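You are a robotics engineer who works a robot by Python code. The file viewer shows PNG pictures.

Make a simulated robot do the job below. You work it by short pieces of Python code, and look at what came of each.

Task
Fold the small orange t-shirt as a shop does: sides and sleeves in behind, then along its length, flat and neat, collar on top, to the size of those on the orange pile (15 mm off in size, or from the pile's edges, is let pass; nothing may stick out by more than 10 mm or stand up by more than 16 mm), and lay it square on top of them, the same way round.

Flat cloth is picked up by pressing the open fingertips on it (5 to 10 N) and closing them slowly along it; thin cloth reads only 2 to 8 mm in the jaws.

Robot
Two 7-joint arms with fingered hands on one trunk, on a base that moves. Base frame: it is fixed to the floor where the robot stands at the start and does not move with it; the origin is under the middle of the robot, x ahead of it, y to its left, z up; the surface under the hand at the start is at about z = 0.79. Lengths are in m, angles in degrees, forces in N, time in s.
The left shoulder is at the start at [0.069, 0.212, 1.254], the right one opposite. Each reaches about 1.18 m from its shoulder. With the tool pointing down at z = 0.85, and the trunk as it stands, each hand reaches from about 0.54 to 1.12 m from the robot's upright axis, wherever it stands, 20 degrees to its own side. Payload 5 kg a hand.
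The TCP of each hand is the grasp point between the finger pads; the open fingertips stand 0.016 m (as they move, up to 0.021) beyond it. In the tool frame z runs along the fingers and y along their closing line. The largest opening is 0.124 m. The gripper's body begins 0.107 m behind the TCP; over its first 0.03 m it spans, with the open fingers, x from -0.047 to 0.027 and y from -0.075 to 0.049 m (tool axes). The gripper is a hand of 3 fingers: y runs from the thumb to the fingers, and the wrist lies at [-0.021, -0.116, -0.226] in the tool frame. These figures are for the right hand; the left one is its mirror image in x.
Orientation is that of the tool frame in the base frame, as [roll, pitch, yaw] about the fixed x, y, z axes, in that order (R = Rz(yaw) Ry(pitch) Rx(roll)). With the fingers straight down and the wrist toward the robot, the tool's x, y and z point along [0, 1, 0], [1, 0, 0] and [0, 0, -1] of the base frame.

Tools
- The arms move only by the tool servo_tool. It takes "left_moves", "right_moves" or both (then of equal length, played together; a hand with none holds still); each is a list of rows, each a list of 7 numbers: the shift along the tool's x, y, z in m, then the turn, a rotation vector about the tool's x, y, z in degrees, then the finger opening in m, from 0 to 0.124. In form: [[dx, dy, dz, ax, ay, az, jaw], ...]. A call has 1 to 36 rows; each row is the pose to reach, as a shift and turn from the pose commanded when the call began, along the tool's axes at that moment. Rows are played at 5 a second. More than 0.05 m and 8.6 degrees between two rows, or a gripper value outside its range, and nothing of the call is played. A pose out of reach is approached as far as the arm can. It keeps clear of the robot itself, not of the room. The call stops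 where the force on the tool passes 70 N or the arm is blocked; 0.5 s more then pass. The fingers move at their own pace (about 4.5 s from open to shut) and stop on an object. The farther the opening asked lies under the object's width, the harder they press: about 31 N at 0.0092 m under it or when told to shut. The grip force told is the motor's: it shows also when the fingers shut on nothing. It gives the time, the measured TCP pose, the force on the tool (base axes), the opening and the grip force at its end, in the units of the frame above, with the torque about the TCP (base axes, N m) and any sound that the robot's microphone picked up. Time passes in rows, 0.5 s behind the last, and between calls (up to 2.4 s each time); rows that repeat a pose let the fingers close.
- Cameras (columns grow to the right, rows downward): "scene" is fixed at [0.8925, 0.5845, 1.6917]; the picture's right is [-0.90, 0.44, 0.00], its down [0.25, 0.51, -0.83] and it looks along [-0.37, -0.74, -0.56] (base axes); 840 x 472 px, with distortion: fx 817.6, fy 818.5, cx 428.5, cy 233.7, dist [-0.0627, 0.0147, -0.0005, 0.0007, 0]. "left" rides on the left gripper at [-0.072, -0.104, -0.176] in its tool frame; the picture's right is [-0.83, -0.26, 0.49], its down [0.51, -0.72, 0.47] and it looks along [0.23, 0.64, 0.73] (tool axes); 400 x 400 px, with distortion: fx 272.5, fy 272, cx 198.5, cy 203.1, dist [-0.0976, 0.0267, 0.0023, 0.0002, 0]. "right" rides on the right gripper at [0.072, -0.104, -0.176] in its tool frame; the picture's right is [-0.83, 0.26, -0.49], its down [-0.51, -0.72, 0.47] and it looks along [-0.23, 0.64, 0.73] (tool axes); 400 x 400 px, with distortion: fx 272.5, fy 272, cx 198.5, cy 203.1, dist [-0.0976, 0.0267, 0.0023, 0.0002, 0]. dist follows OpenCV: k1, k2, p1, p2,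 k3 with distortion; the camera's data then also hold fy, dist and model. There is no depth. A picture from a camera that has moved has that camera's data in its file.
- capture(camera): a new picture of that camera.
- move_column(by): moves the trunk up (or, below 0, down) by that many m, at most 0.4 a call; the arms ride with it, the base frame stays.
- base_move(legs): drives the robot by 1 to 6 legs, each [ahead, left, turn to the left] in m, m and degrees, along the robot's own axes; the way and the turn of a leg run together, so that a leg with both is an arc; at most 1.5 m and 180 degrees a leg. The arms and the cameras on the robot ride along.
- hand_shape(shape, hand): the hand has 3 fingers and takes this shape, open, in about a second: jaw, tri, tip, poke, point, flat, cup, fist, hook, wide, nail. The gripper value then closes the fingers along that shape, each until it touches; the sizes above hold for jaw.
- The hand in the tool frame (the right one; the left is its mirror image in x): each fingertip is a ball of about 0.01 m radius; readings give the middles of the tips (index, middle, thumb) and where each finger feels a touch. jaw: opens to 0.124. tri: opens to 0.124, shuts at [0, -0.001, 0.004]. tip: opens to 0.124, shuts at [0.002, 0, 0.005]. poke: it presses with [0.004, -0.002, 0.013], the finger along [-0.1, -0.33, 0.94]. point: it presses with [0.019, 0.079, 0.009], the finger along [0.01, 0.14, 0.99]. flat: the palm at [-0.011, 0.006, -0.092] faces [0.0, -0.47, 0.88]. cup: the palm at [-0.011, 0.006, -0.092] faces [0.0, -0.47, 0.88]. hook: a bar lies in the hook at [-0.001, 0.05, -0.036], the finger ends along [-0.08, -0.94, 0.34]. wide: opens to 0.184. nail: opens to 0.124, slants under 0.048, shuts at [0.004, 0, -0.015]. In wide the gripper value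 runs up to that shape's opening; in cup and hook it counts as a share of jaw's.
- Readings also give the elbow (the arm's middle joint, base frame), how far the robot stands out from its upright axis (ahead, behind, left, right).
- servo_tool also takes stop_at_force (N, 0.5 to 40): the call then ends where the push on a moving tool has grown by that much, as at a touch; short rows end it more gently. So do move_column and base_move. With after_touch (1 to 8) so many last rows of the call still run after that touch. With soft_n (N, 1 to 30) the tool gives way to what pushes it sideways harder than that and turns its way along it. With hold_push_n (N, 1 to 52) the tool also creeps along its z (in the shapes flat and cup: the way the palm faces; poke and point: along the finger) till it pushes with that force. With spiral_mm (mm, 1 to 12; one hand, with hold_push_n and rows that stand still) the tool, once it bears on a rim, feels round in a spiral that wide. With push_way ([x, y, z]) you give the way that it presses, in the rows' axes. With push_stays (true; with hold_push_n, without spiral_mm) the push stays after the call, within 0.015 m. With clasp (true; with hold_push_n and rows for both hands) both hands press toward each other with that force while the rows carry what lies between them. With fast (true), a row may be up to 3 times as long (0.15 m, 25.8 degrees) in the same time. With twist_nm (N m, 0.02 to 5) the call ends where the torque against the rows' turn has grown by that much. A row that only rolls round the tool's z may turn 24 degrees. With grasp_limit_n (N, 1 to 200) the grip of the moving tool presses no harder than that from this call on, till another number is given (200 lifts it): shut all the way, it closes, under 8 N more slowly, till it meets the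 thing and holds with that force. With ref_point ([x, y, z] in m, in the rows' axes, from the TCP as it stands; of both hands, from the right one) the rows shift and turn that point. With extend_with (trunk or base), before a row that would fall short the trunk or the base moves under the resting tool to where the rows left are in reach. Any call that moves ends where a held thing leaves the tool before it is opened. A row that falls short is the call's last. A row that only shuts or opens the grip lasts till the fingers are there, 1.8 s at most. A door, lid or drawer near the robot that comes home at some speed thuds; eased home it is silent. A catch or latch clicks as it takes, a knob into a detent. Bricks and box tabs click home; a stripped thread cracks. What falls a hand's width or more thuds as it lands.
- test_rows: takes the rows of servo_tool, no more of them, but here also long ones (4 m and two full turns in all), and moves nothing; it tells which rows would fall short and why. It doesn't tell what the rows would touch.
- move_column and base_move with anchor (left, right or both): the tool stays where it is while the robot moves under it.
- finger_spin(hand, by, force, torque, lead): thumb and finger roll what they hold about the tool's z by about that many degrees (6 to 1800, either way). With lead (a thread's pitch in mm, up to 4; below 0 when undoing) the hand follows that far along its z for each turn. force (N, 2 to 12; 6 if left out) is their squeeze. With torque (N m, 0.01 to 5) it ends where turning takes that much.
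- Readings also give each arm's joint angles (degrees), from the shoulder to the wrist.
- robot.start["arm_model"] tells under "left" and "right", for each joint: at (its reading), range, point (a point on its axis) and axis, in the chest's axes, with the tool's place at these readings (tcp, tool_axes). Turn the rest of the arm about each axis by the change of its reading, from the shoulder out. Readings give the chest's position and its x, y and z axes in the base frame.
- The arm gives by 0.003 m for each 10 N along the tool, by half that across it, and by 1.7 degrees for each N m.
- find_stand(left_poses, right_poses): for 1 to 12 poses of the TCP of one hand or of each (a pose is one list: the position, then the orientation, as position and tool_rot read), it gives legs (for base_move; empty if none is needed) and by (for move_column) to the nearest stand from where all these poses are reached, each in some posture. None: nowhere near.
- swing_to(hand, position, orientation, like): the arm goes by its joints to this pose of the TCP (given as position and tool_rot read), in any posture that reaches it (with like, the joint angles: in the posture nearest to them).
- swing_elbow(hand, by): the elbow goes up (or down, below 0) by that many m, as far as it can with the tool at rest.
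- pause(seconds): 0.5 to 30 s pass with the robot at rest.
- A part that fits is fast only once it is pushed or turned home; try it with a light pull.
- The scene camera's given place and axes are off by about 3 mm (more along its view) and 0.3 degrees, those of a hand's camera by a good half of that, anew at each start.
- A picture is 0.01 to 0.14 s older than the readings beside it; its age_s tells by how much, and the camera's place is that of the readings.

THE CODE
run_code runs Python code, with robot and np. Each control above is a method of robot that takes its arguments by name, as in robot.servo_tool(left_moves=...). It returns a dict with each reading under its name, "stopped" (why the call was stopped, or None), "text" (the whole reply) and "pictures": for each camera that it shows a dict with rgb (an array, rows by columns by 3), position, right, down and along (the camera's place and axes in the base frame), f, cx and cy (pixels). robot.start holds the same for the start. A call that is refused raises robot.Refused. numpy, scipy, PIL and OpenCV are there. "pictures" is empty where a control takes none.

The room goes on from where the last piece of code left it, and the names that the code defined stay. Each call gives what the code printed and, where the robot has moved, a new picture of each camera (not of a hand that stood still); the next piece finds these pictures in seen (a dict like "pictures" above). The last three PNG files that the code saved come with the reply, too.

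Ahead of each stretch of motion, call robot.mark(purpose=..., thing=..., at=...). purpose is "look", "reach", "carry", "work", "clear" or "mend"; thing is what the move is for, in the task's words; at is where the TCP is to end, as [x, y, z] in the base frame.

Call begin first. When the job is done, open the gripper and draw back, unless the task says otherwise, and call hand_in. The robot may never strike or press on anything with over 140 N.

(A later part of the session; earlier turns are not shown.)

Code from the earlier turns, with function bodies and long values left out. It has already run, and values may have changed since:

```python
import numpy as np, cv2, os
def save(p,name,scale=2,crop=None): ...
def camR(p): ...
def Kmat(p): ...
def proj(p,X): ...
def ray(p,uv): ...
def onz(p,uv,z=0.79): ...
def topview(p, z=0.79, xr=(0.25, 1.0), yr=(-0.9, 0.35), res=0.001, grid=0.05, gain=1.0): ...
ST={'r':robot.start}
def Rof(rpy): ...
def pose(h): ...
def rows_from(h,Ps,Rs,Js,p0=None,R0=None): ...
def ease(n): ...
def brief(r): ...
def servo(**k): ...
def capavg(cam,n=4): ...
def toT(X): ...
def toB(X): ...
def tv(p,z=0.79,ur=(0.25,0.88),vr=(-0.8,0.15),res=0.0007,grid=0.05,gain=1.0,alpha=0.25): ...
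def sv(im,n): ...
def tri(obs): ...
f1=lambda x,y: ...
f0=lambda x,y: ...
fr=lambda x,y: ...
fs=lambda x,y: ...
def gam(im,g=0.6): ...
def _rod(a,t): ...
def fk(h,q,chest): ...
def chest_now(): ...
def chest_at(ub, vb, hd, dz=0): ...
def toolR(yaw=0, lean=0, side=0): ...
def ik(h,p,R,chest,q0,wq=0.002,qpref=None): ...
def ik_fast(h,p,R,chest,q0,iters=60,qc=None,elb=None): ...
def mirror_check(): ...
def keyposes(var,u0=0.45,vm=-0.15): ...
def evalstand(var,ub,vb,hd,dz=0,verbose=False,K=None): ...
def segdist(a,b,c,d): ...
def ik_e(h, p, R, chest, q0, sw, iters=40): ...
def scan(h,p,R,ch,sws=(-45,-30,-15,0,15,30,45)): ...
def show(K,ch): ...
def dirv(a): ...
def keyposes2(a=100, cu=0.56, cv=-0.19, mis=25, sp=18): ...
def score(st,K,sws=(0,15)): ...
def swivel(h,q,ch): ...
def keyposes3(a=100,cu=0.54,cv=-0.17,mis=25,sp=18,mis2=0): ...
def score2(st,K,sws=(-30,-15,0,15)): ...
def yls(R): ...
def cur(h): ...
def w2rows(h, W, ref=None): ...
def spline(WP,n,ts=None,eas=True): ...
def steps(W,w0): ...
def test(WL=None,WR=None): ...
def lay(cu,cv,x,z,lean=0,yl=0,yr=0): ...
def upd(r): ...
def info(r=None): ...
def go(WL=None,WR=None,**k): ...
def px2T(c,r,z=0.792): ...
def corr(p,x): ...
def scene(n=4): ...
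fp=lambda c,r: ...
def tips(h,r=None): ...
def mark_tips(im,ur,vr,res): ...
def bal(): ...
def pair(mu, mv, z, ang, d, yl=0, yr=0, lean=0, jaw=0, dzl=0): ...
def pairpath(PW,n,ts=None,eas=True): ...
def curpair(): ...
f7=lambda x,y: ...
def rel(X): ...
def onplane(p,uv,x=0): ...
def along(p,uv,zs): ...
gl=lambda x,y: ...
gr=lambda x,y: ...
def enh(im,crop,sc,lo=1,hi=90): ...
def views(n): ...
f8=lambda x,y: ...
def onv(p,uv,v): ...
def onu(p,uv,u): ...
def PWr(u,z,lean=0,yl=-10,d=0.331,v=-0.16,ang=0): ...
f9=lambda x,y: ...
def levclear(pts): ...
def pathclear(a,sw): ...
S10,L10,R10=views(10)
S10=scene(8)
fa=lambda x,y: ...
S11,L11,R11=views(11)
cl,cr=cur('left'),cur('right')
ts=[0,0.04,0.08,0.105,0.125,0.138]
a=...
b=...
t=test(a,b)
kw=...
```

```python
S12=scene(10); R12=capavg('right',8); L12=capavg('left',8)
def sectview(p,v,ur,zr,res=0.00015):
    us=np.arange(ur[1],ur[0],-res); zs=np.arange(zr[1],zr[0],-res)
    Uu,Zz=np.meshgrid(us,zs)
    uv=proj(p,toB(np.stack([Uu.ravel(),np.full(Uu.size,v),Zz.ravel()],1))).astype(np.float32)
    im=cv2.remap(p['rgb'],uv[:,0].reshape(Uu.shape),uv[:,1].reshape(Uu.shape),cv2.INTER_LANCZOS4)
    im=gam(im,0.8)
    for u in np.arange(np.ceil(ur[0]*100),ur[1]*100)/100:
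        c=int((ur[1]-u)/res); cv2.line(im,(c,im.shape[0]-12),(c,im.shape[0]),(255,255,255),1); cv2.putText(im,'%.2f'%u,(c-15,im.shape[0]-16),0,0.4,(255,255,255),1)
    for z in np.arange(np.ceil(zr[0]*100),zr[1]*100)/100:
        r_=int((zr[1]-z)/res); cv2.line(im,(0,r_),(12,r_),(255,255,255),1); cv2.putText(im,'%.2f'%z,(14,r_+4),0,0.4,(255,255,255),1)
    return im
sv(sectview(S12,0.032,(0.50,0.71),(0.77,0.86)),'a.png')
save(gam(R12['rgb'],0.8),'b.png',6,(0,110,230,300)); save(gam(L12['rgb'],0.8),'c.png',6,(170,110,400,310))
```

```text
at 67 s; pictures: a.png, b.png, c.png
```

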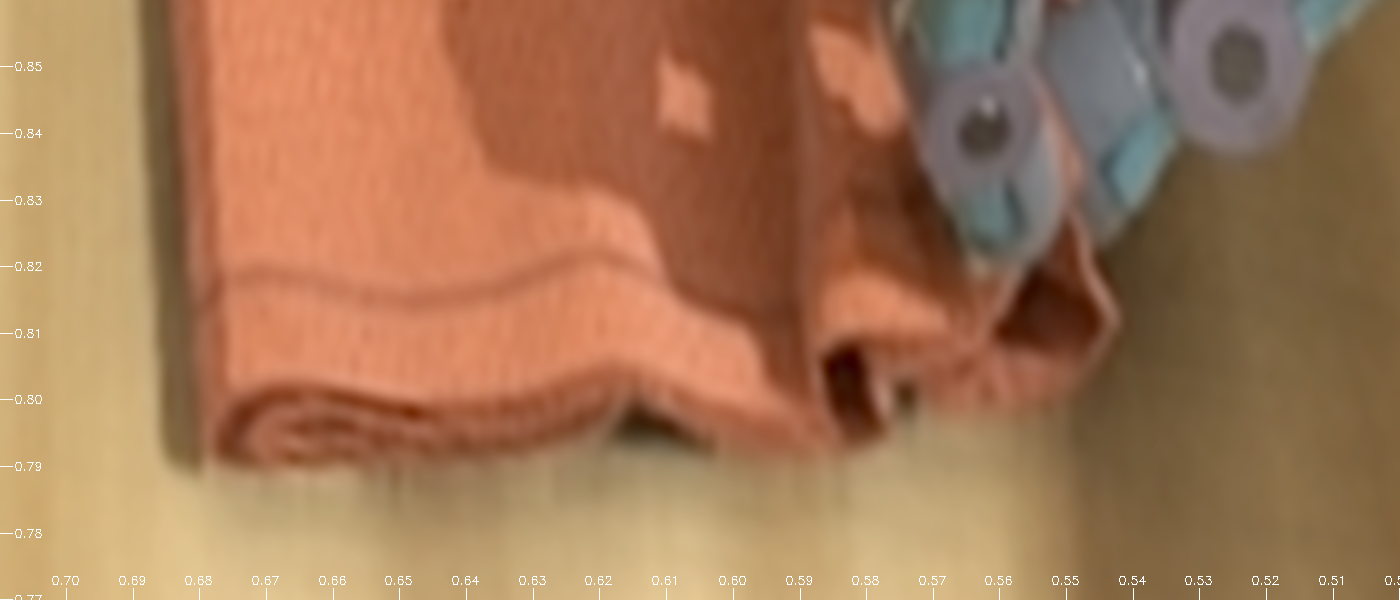

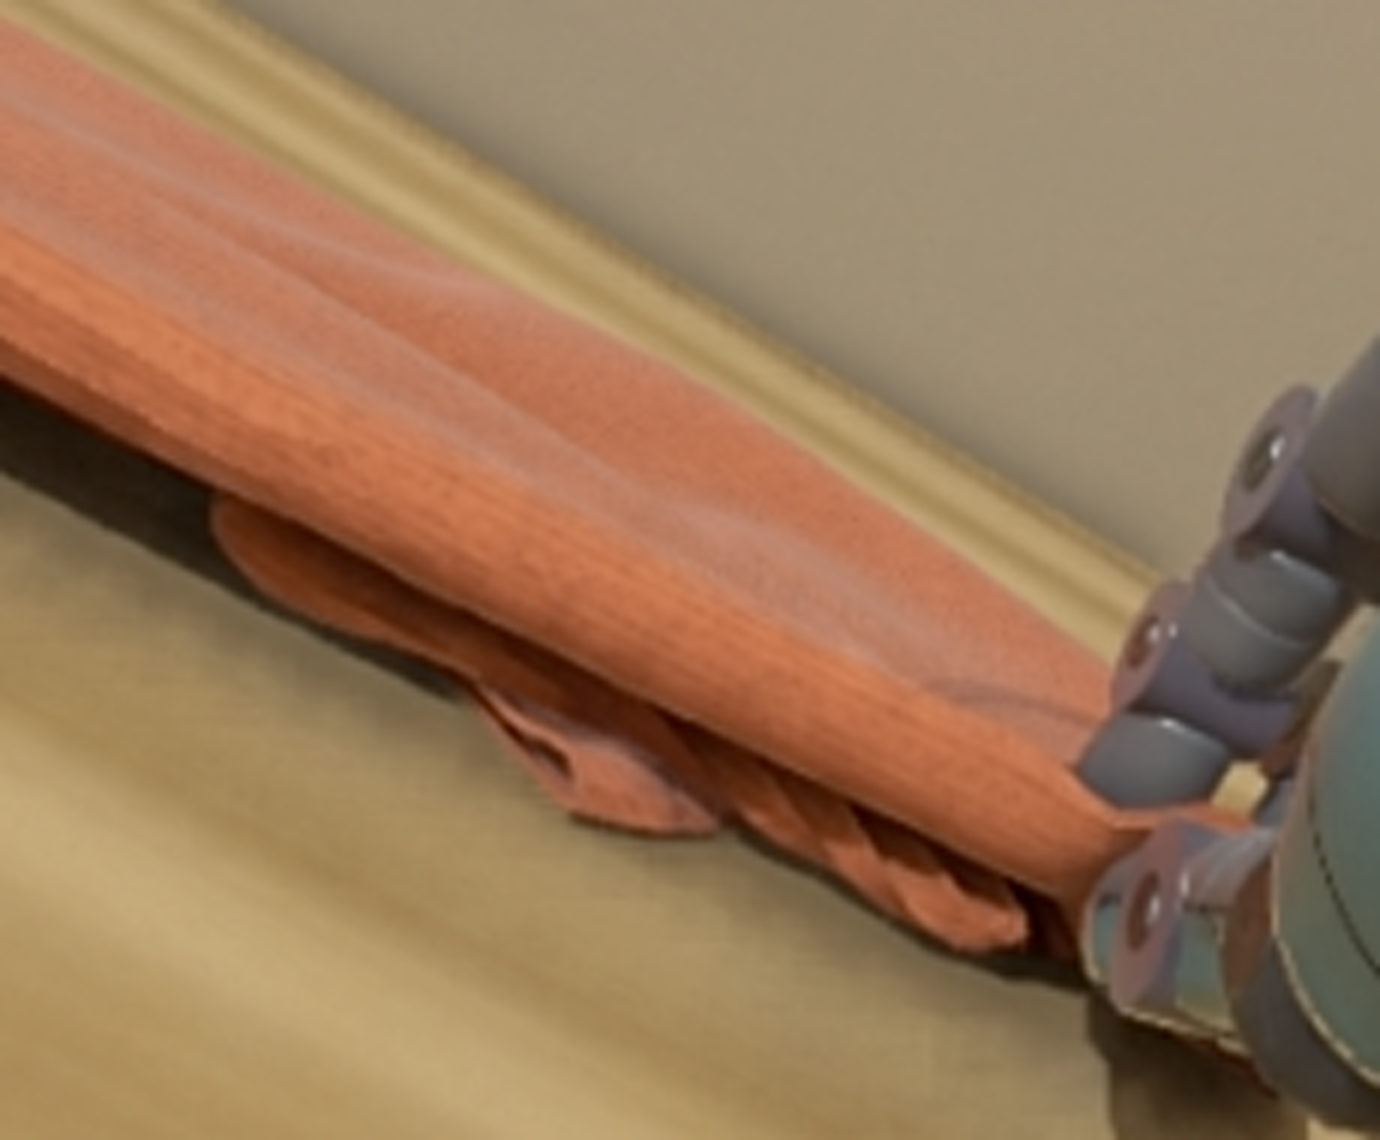

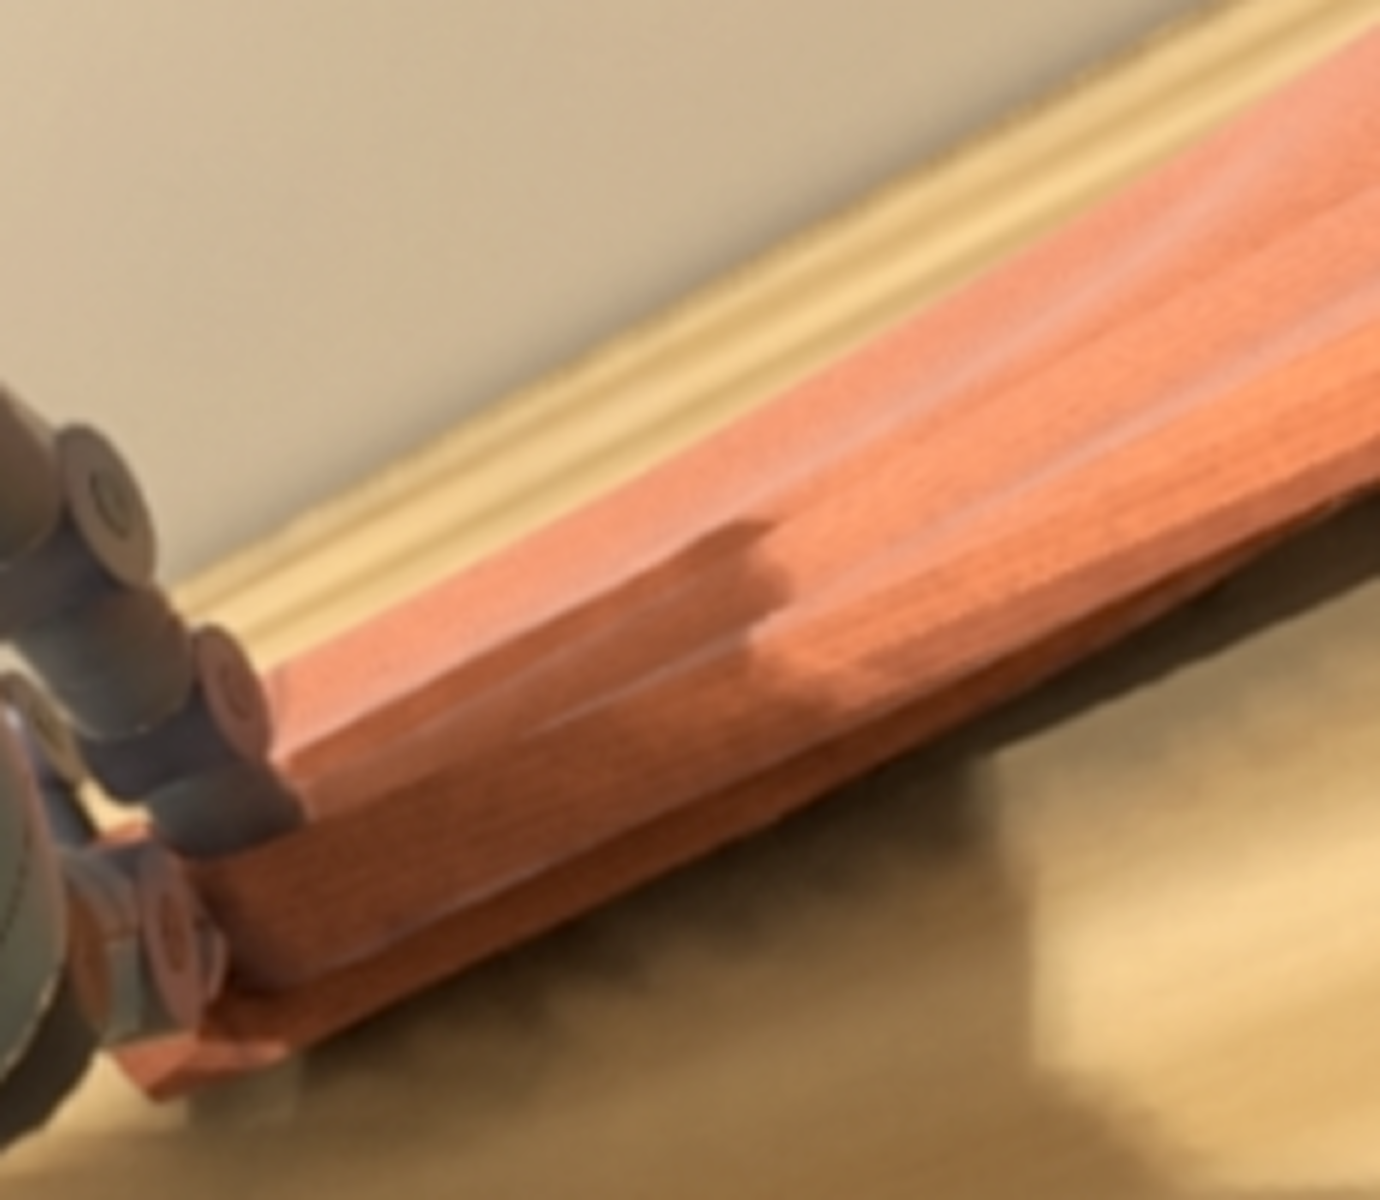

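```python
cl,cr=cur('left'),cur('right')
a=spline([cl,[0.534,0.005,0.827,7,-39,0,0],[0.523,0.005,0.825,7,-40,0,0]],8)
b=spline([cr,[0.545,-0.324,0.827,1,-39,0,0],[0.536,-0.324,0.825,1,-40,0,0]],8)
robot.mark(purpose='work',thing='small orange t-shirt',at=toB(b[-1][:3]).tolist())
go(a,b)
print('lever clearance',levclear(fk('left',ST['r']['left_joint angles'],chest_now())[2]))
S13,L13,R13=views(13); S13=scene(10)
kw=dict(z=0.80,ur=(0.46,0.76),vr=(-0.42,0.08),res=0.0004,grid=0.02,alpha=0.15)
sv(tv(S13,**kw),'b.png'); sv(sectview(S13,0.032,(0.49,0.70),(0.77,0.86)),'a.png')
```

```text
clock: 68.7
left_force: [-1.4, 0.3, 1.0]
left_ft_torque: [-0.03, 0.08, -0.13]
left_opening: 0.0
left_gripper_force: 31.5
left_fingertips: [[-0.0119, 0.0047, 0.0039], [0.0154, 0.0115, 0.0061], [0.0065, -0.003, 0.0017]]
left_joint angles: [82.6, 27.3, -121.6, 108.5, -24.6, -85.6, 119.1]
right_force: [0.0, 0.4, -0.7]
right_ft_torque: [0.01, -0.11, 0.09]
right_opening: 0.0021
right_gripper_force: 30.9
right_fingertips: [[0.0093, 0.0113, 0.0044], [-0.015, 0.0093, 0.0041], [0.0015, -0.0063, 0.0017]]
right_joint angles: [51.0, 66.0, -88.1, 117.2, -41.6, -69.8, 117.1]
stops so far: 1
left pose [0.5225, 0.0046, 0.825, 6.7465, -40.1993, 0.3928, 0.0] elbow [0.228 0.367 1.159] swivel 11
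right pose [0.5358, -0.3237, 0.8252, 0.931, -40.1997, 0.2618, 0.0021] elbow [ 0.182 -0.704  1.161] swivel 13
lever clearance 0.06252502596836924
at 69 s; pictures: scene, right, left, h.png, b.png, a.png
```

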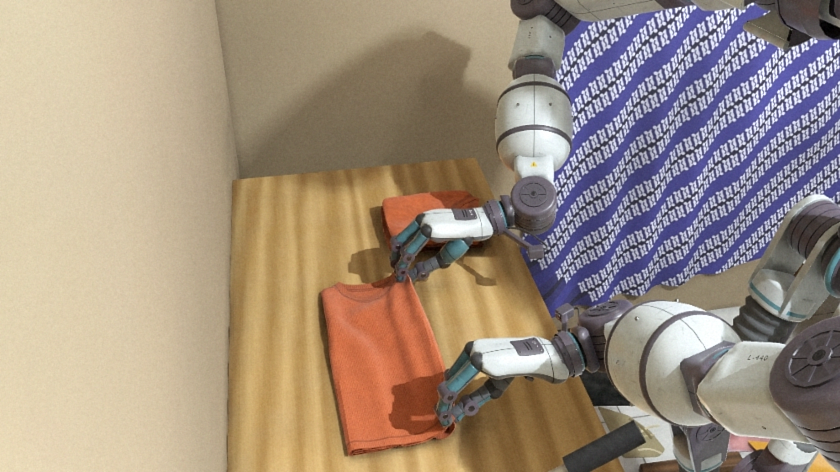

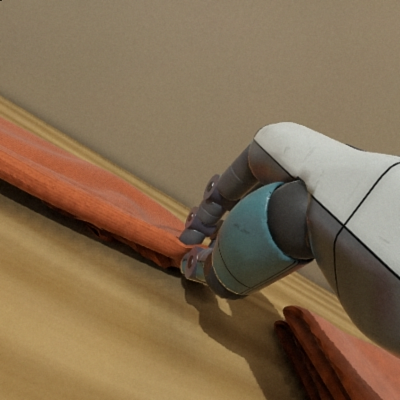

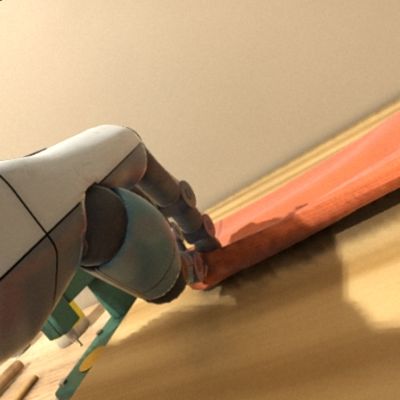

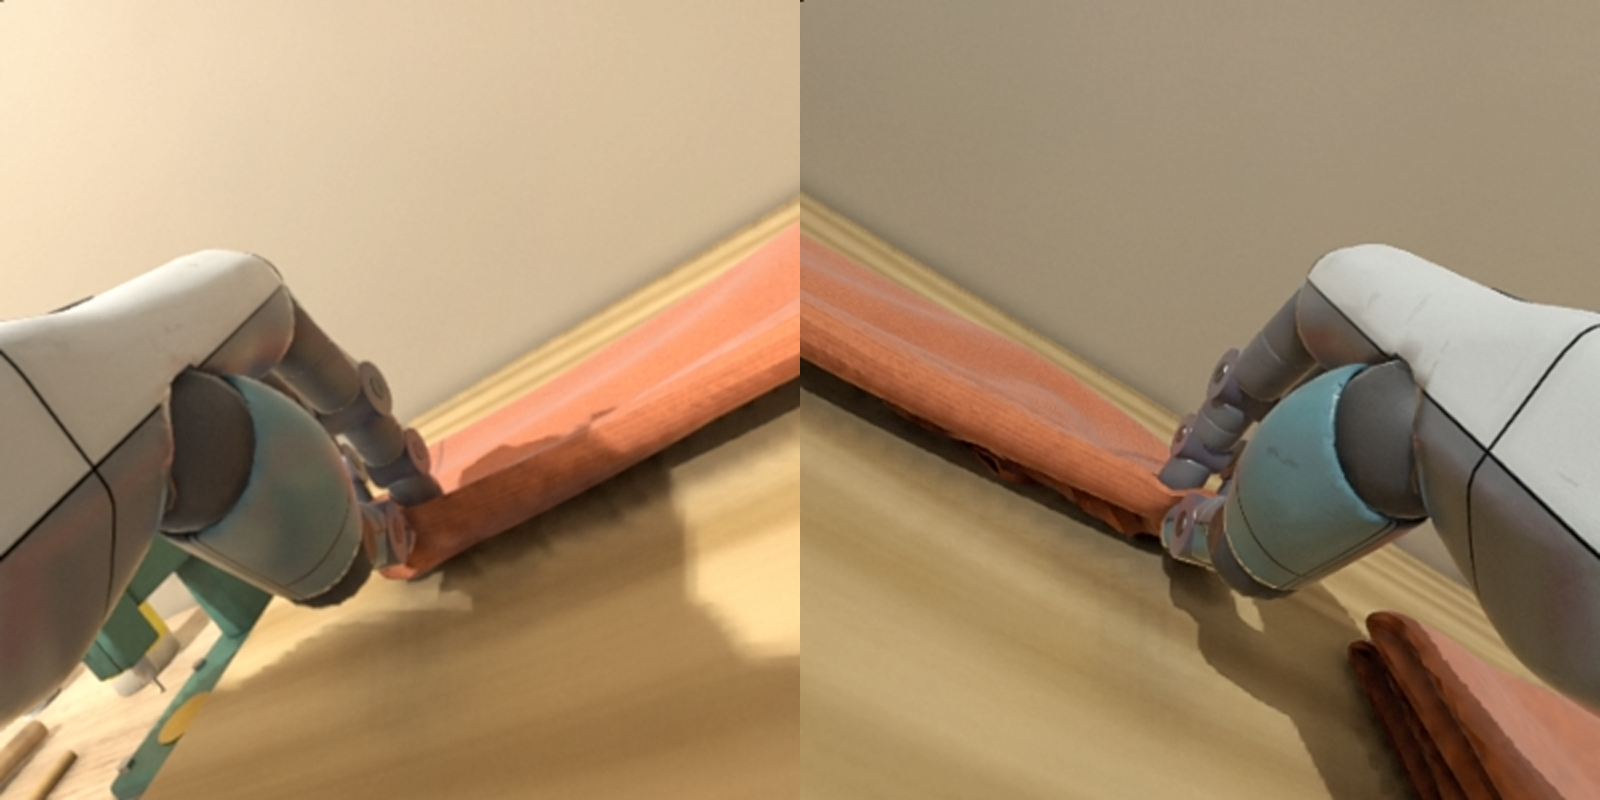

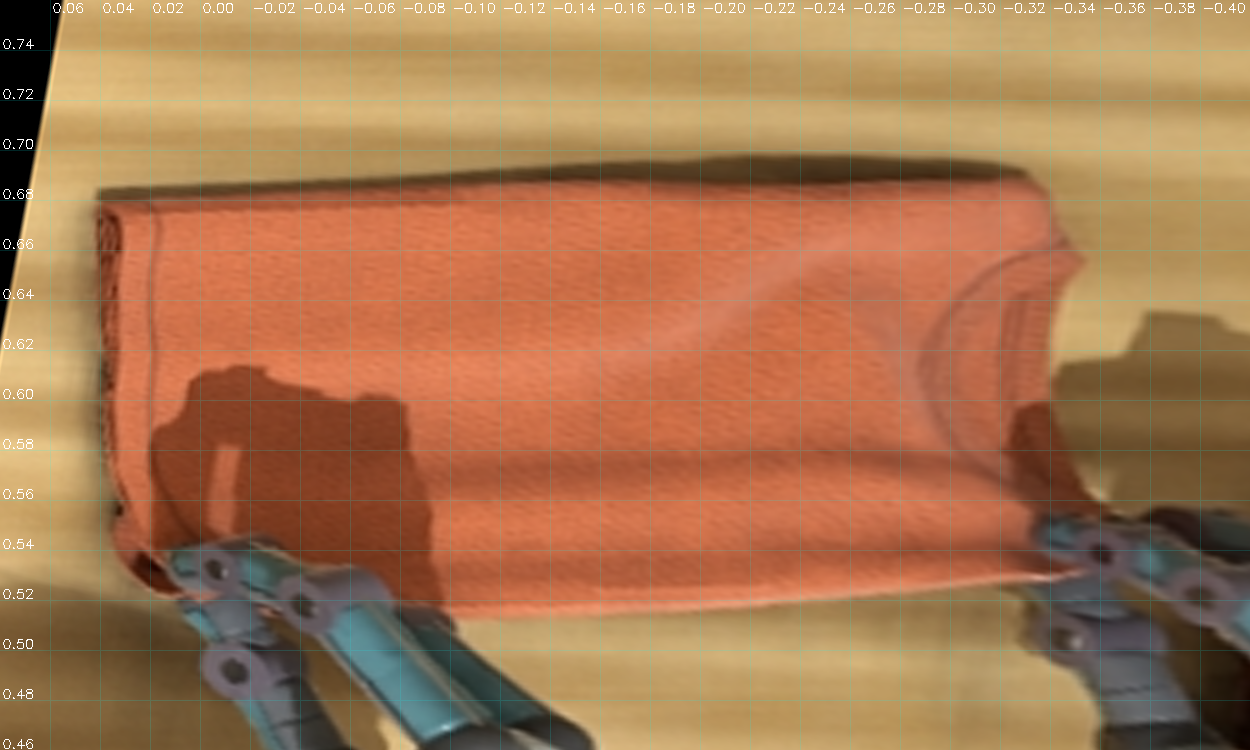

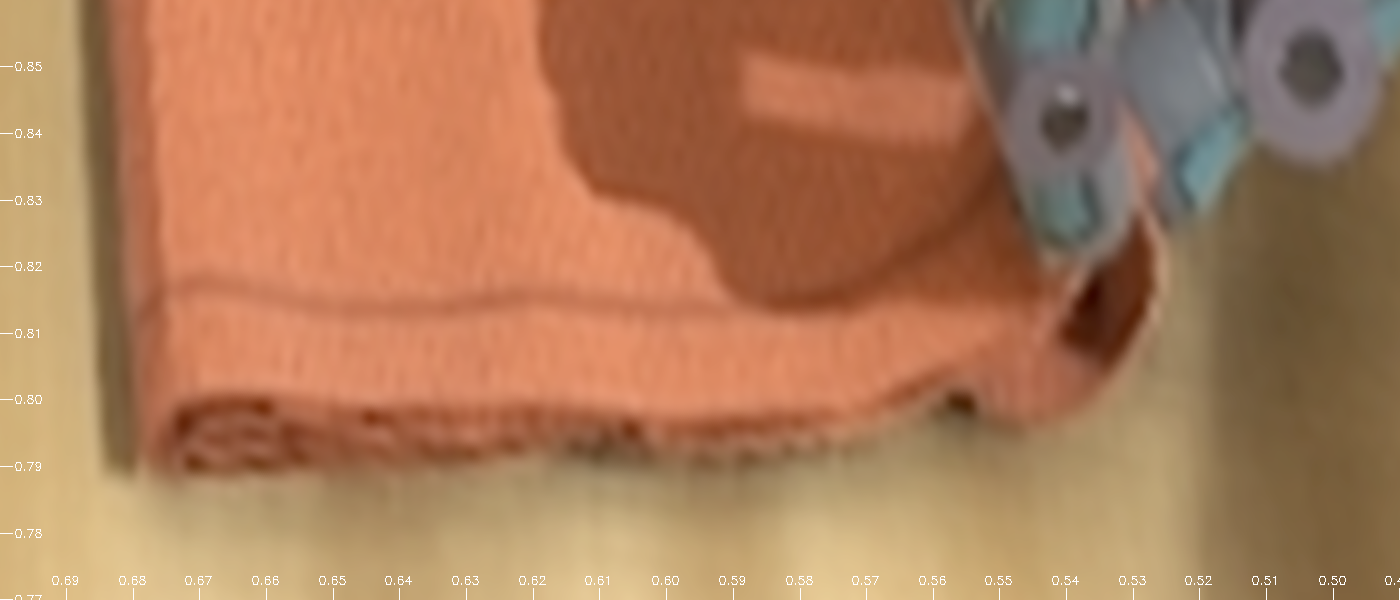

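```python
cl,cr=cur('left'),cur('right')
def rel_path(c,end):
    w0=c.copy(); w0[2]=0.8215; w0[0]+=0.001; w0[6]=0
    w1=w0.copy(); w1[6]=0.022
    w2=w1.copy(); w2[0]-=0.026; w2[2]+=0.012; w2[6]=0.026
    w3=w2.copy(); w3[0]-=0.016; w3[2]+=0.03; w3[4]=-33; w3[6]=0.04
    return np.vstack([w0,w1,w1,spline([w1,w2,w3,end],16,[0,0.035,0.075,0.17])])
a=rel_path(cl,[0.46,-0.07,0.93,25,-12,0,0.06]); b=rel_path(cr,[0.52,-0.31,0.94,25,-12,0,0.06])
print(steps(a,cl),steps(b,cr),pathclear(a,11),pathclear(a,0))
t=test(a,b)
if 'every row' in t:
    robot.mark(purpose='clear',thing='small orange t-shirt',at=toB(b[-1][:3]).tolist())
    go(a,b)
    S14,L14,R14=views(14); S14=scene(10)
    kw=dict(z=0.80,ur=(0.46,0.76),vr=(-0.42,0.08),res=0.0004,grid=0.02,alpha=0.15)
    sv(tv(S14,**kw),'b.png'); sv(sectview(S14,0.032,(0.49,0.70),(0.77,0.86)),'a.png')
```

```text
(np.float64(0.014), np.float64(3.8)) (np.float64(0.0116), np.float64(4.5)) ([64, 75, 86, 132], 20) ([83, 90, 86, 103], 18)
every row is in reach
left fingertips at the last pose, as now bent (base frame): [[0.432, -0.202, 0.928], [0.435, -0.173, 0.927], [0.421, -0.185, 0.929]]
right fingertips at the last pose, as now bent (base frame): [[0.428, -0.427, 0.938], [0.43, -0.452, 0.938], [0.412, -0.439, 0.937]]
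clock: 73.5
left_force: [-0.1, 0.5, 0.4]
left_ft_torque: [-0.06, 0.03, -0.04]
left_opening: 0.0588
left_gripper_force: 0.1
left_fingertips: [[-0.0093, 0.0385, 0.0055], [0.0159, 0.0387, 0.0047], [0.0002, -0.0402, 0.0038]]
left_joint angles: [86.6, 20.7, -101.4, 119.5, 21.5, -104.1, 112.1]
right_force: [0.0, -0.3, -0.3]
right_ft_torque: [0.07, -0.03, 0.05]
right_opening: 0.059
right_gripper_force: 0.1
right_fingertips: [[0.0092, 0.0396, 0.0056], [-0.0157, 0.0398, 0.0049], [-0.0012, -0.0413, 0.0038]]
right_joint angles: [72.5, 79.8, -84.7, 127.1, 23.0, -39.5, 64.8]
stops so far: 1
left pose [0.4599, -0.07, 0.9305, 25.1209, -11.8, -0.1022, 0.0588] elbow [0.274 0.32  1.192] swivel -5
right pose [0.5205, -0.3103, 0.9403, 24.9786, -12.1, 0.1023, 0.059] elbow [ 0.16  -0.751  1.281] swivel 9
at 73 s; pictures: scene, right, left, h.png, b.png, a.png
```

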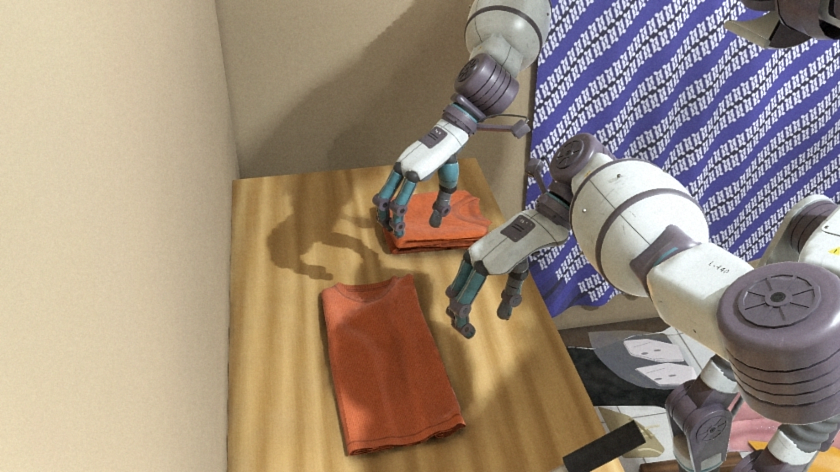

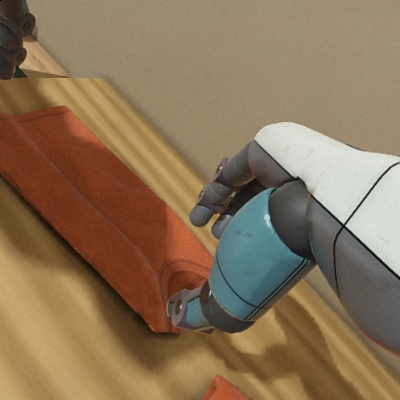

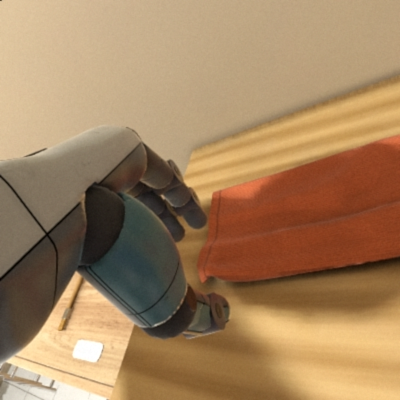

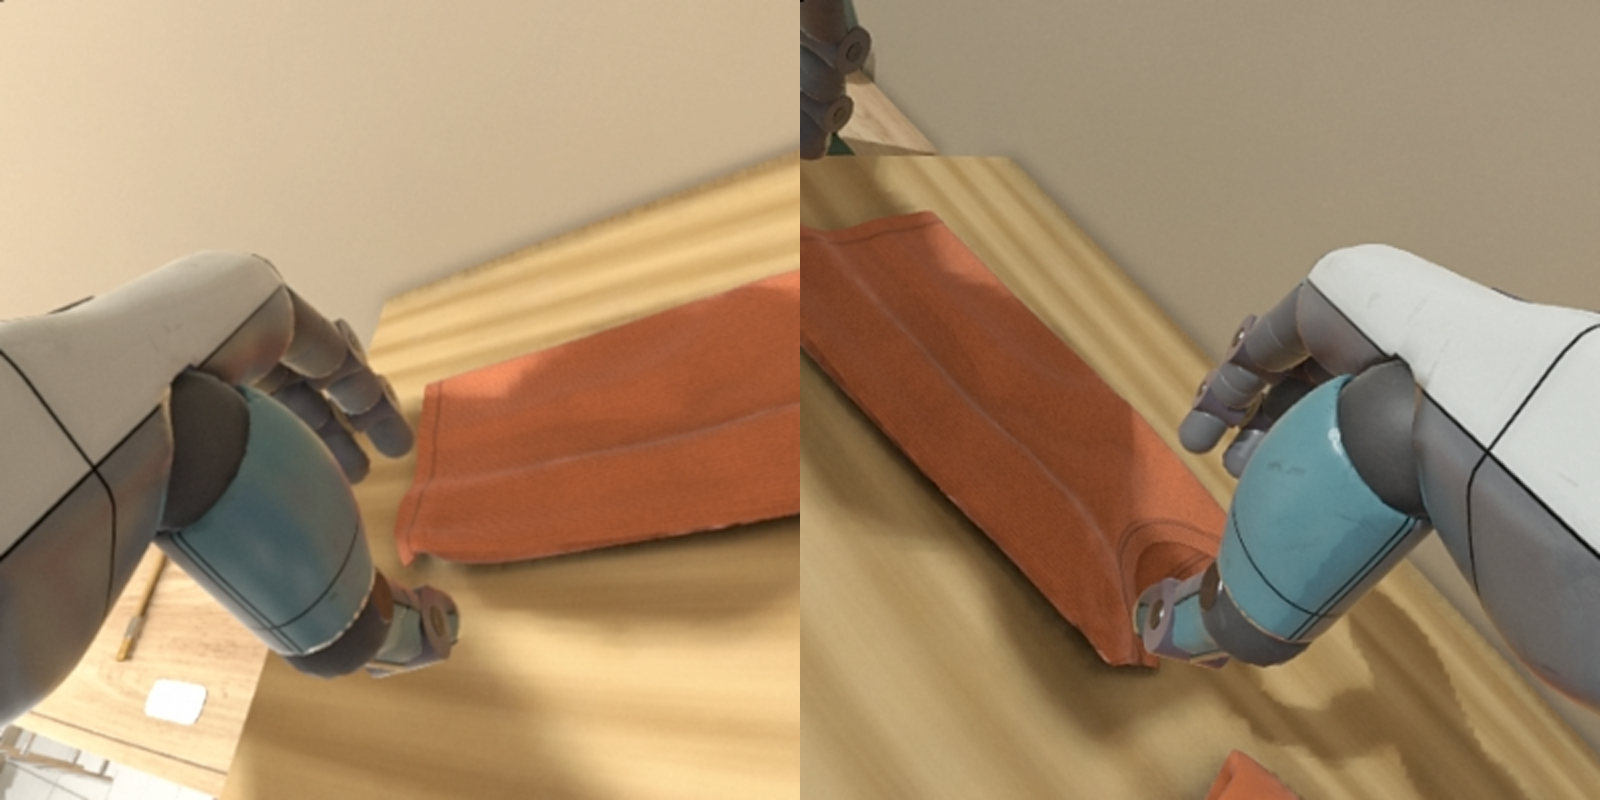

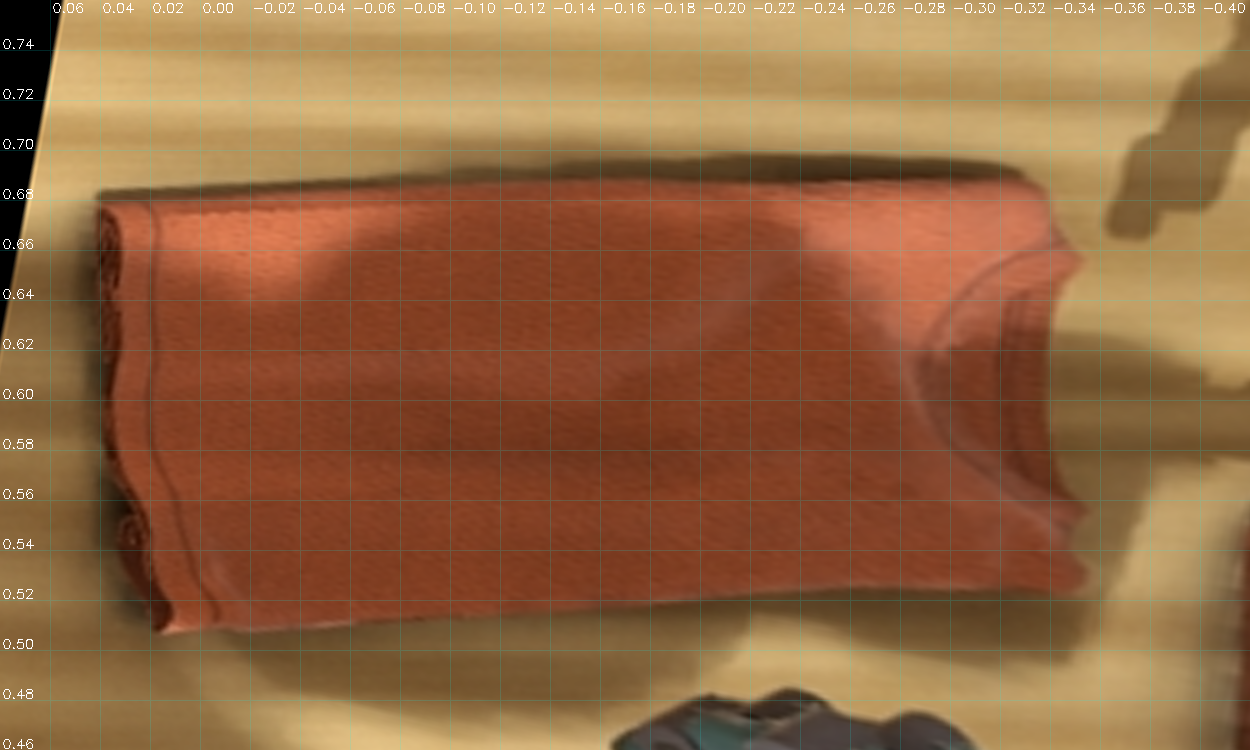

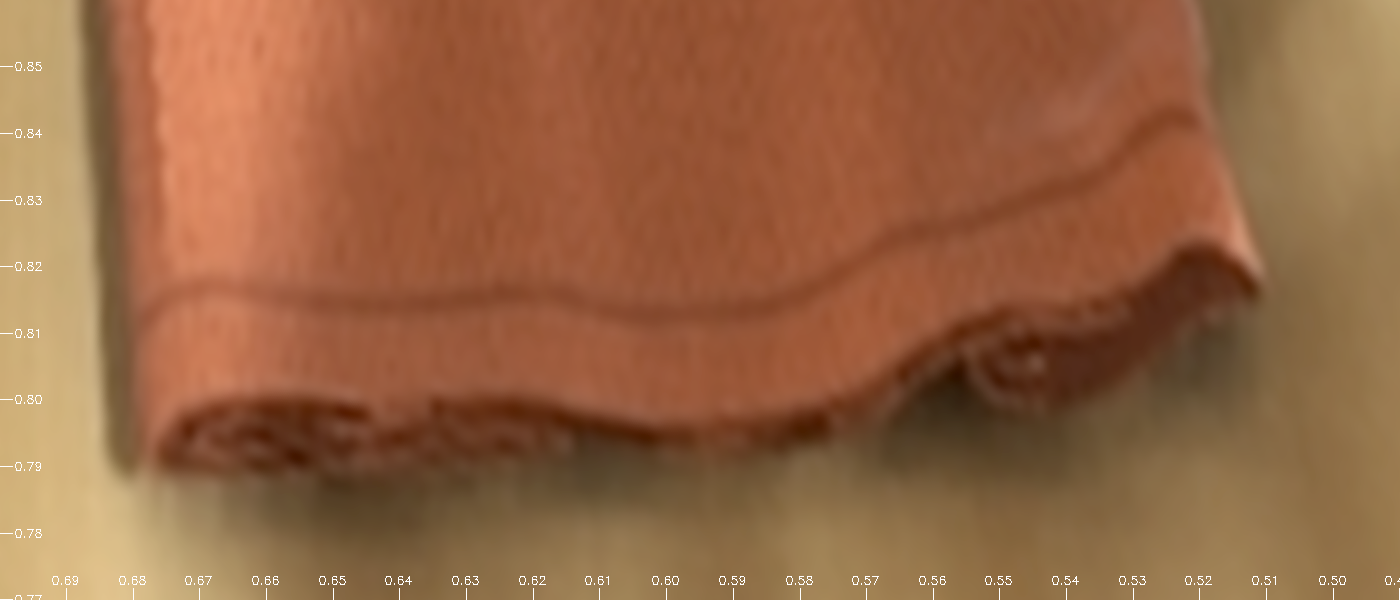

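```python
L14=capavg('left',8); R14=capavg('right',8)
save(gam(L14['rgb'],0.8),'a.png',6,(180,120,400,310)); save(gam(R14['rgb'],0.75),'b.png',5,(0,90,240,400)); save(gam(S14['rgb'],0.85),'c.png',6,(305,260,485,465))
```

```text
at 73 s; pictures: a.png, b.png, c.png
```

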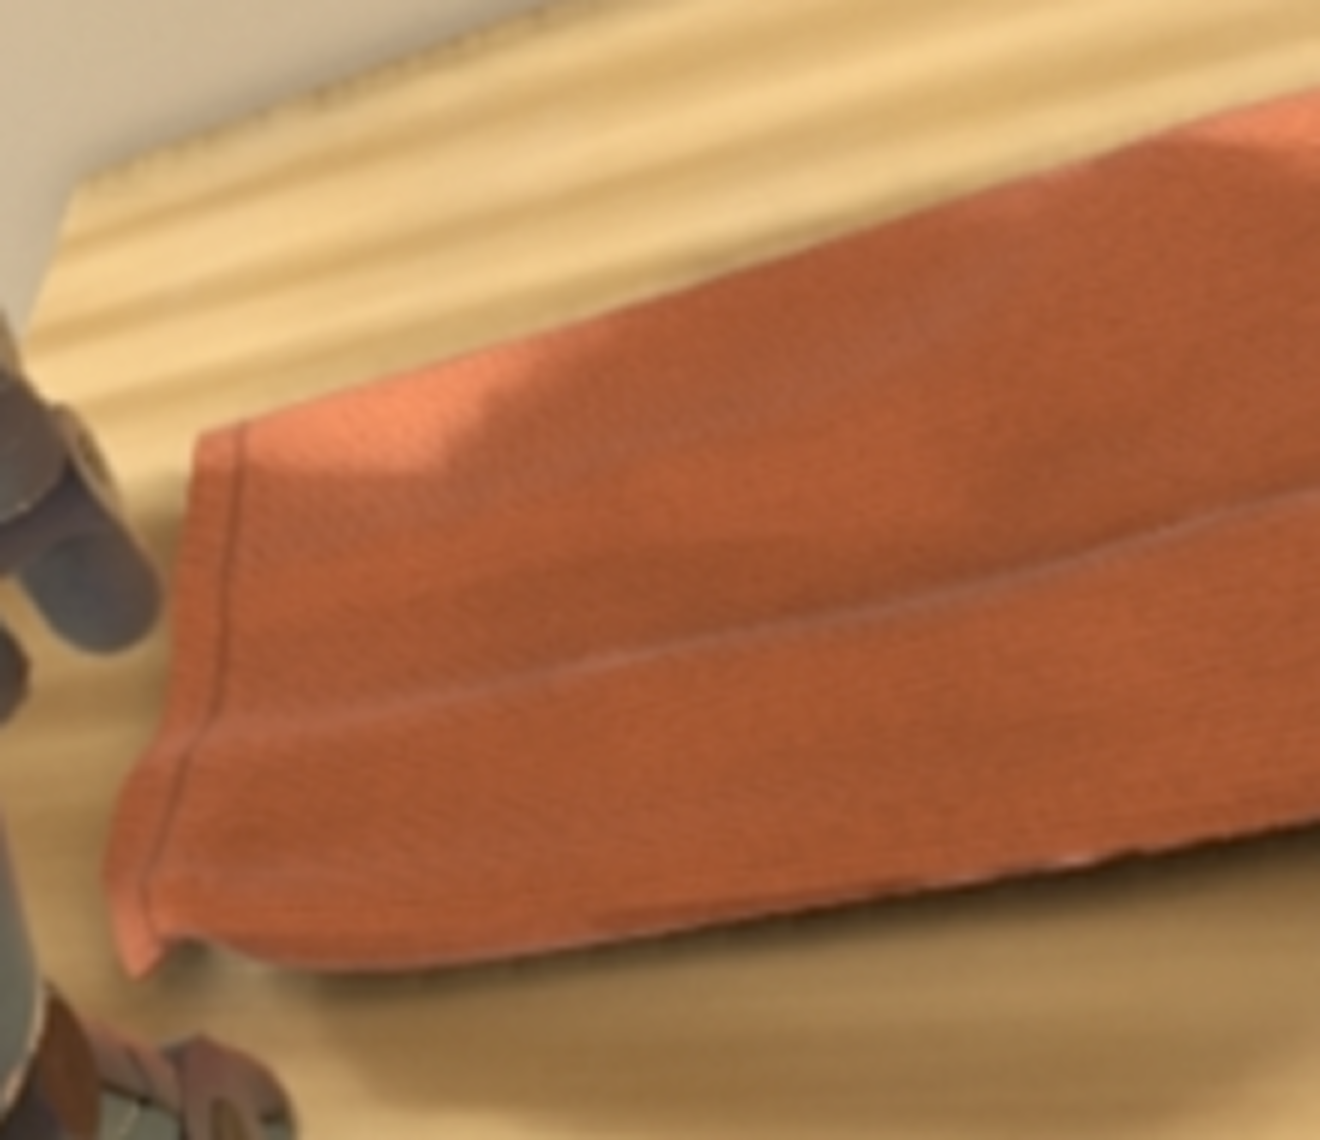

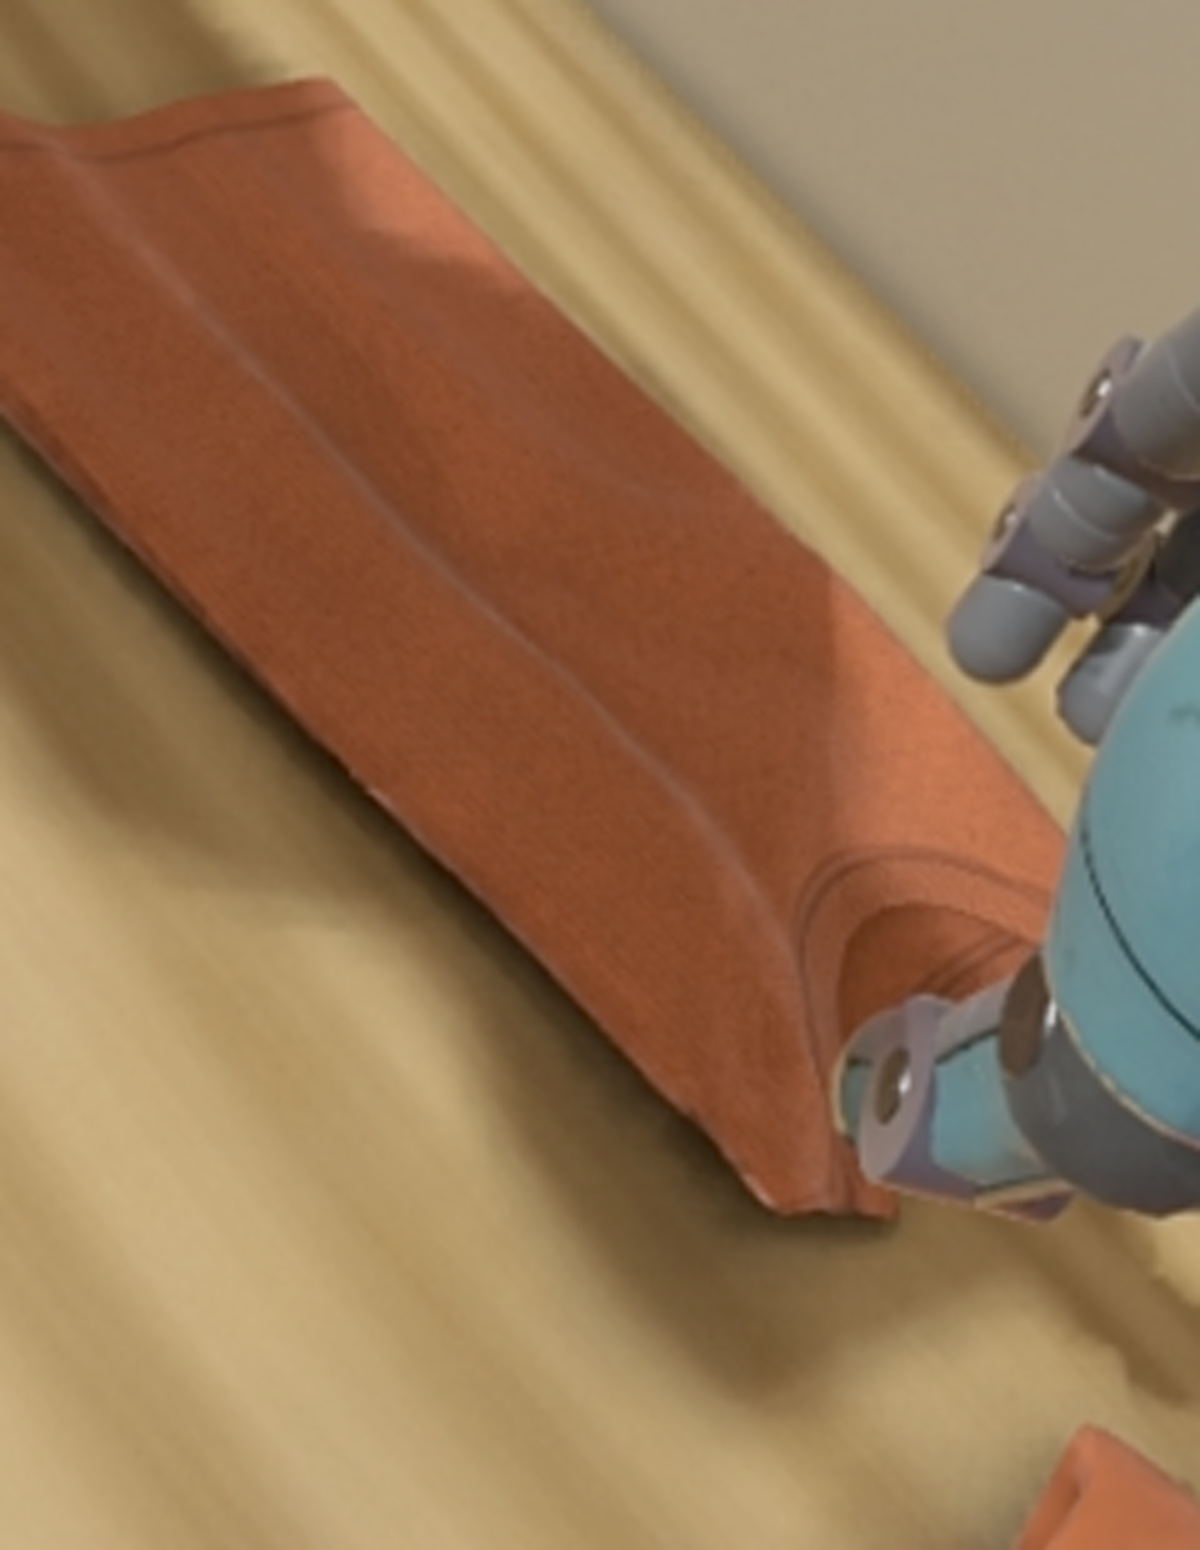

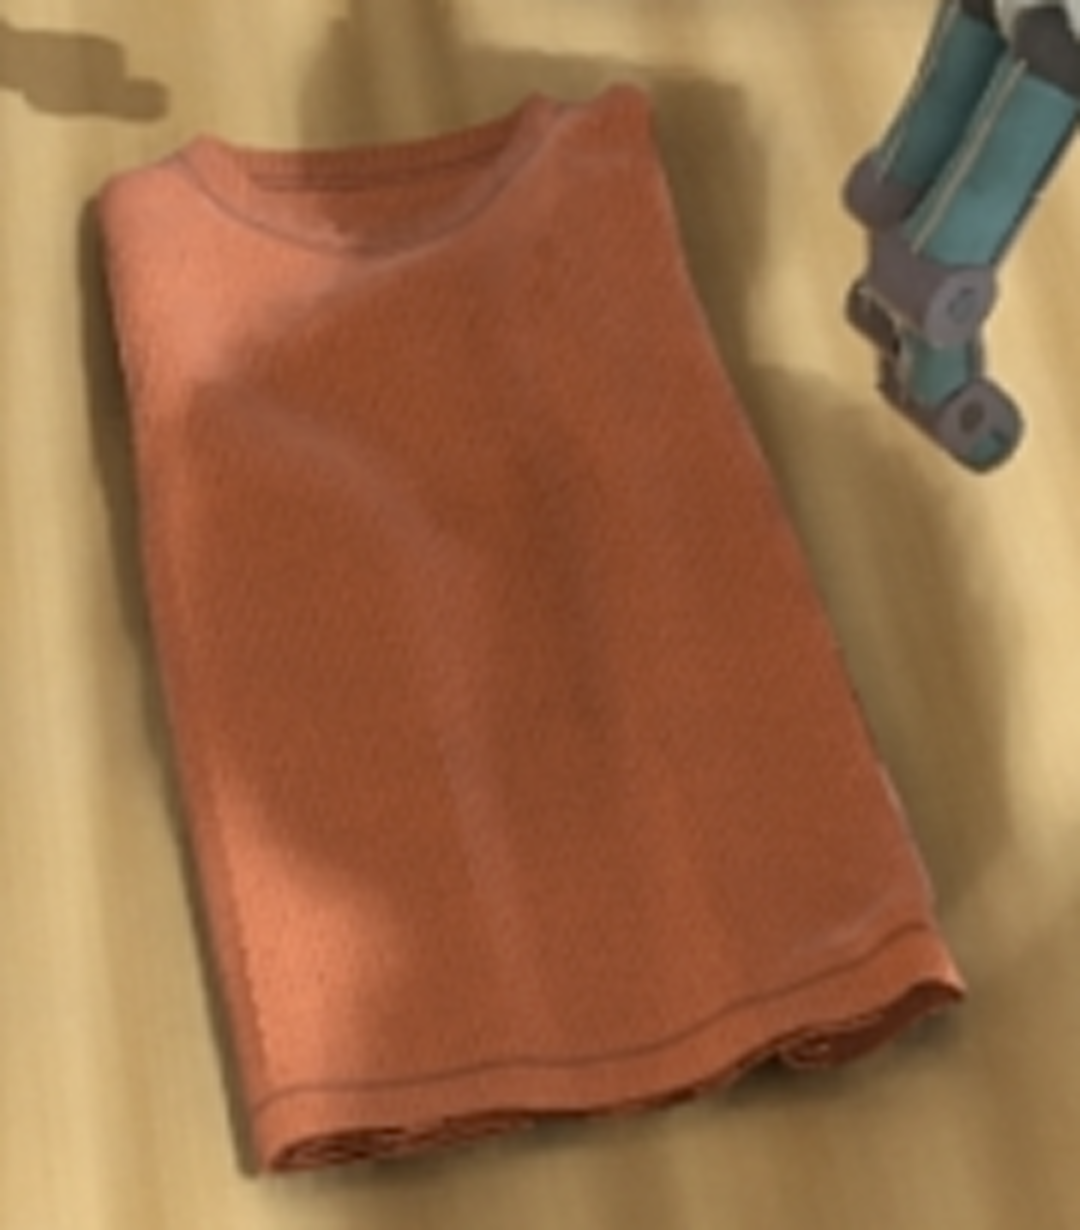

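```python
gL=lambda x,y:(180+(x+.5)/6-.5,120+(y+.5)/6-.5); gR=lambda x,y:((x+.5)/5-.5,90+(y+.5)/5-.5); gS=lambda x,y:(305+(x+.5)/6-.5,260+(y+.5)/6-.5)
for nm,obs in [('hem near',[(L14,gL(138,978)),(S14,gS(963,990))]),('hem far top',[(L14,gL(200,436)),(S14,gS(285,1140)),(R14,gR(320,78))]),
  ('stitch near',[(L14,gL(160,940)),(S14,gS(930,925))]),('shoulder near',[(R14,gR(780,1213)),(S14,gS(635,85))]),('collar tip near',[(R14,gR(897,1216)),(S14,gS(540,94))]),('collar bottom',[(R14,gR(835,865)),(S14,gS(370,252))])]:
    X,e=tri(obs); print(nm,toT(X).round(4),np.round(e,1))
kw=dict(z=0.803,ur=(0.48,0.74),vr=(-0.40,0.06),res=0.0005,grid=0.02,alpha=0.15)
sv(np.vstack([tv(S14,**kw),tv(R14,gain=1.3,**kw),tv(L14,gain=1.2,**kw)]),'b.png')
```

```text
hem near [0.5058 0.0171 0.8007] [1.2 1.2]
hem far top [0.6724 0.0355 0.8038] [0.9 0.3 0.7]
stitch near [0.5104 0.0053 0.8111] [2.1 1.9]
shoulder near [ 0.5273 -0.3373  0.8114] [0.7 0.4]
collar tip near [ 0.5549 -0.3589  0.7978] [1.5 1. ]
collar bottom [ 0.6134 -0.2871  0.8017] [0.1 0.1]
at 73 s; pictures: b.png
```

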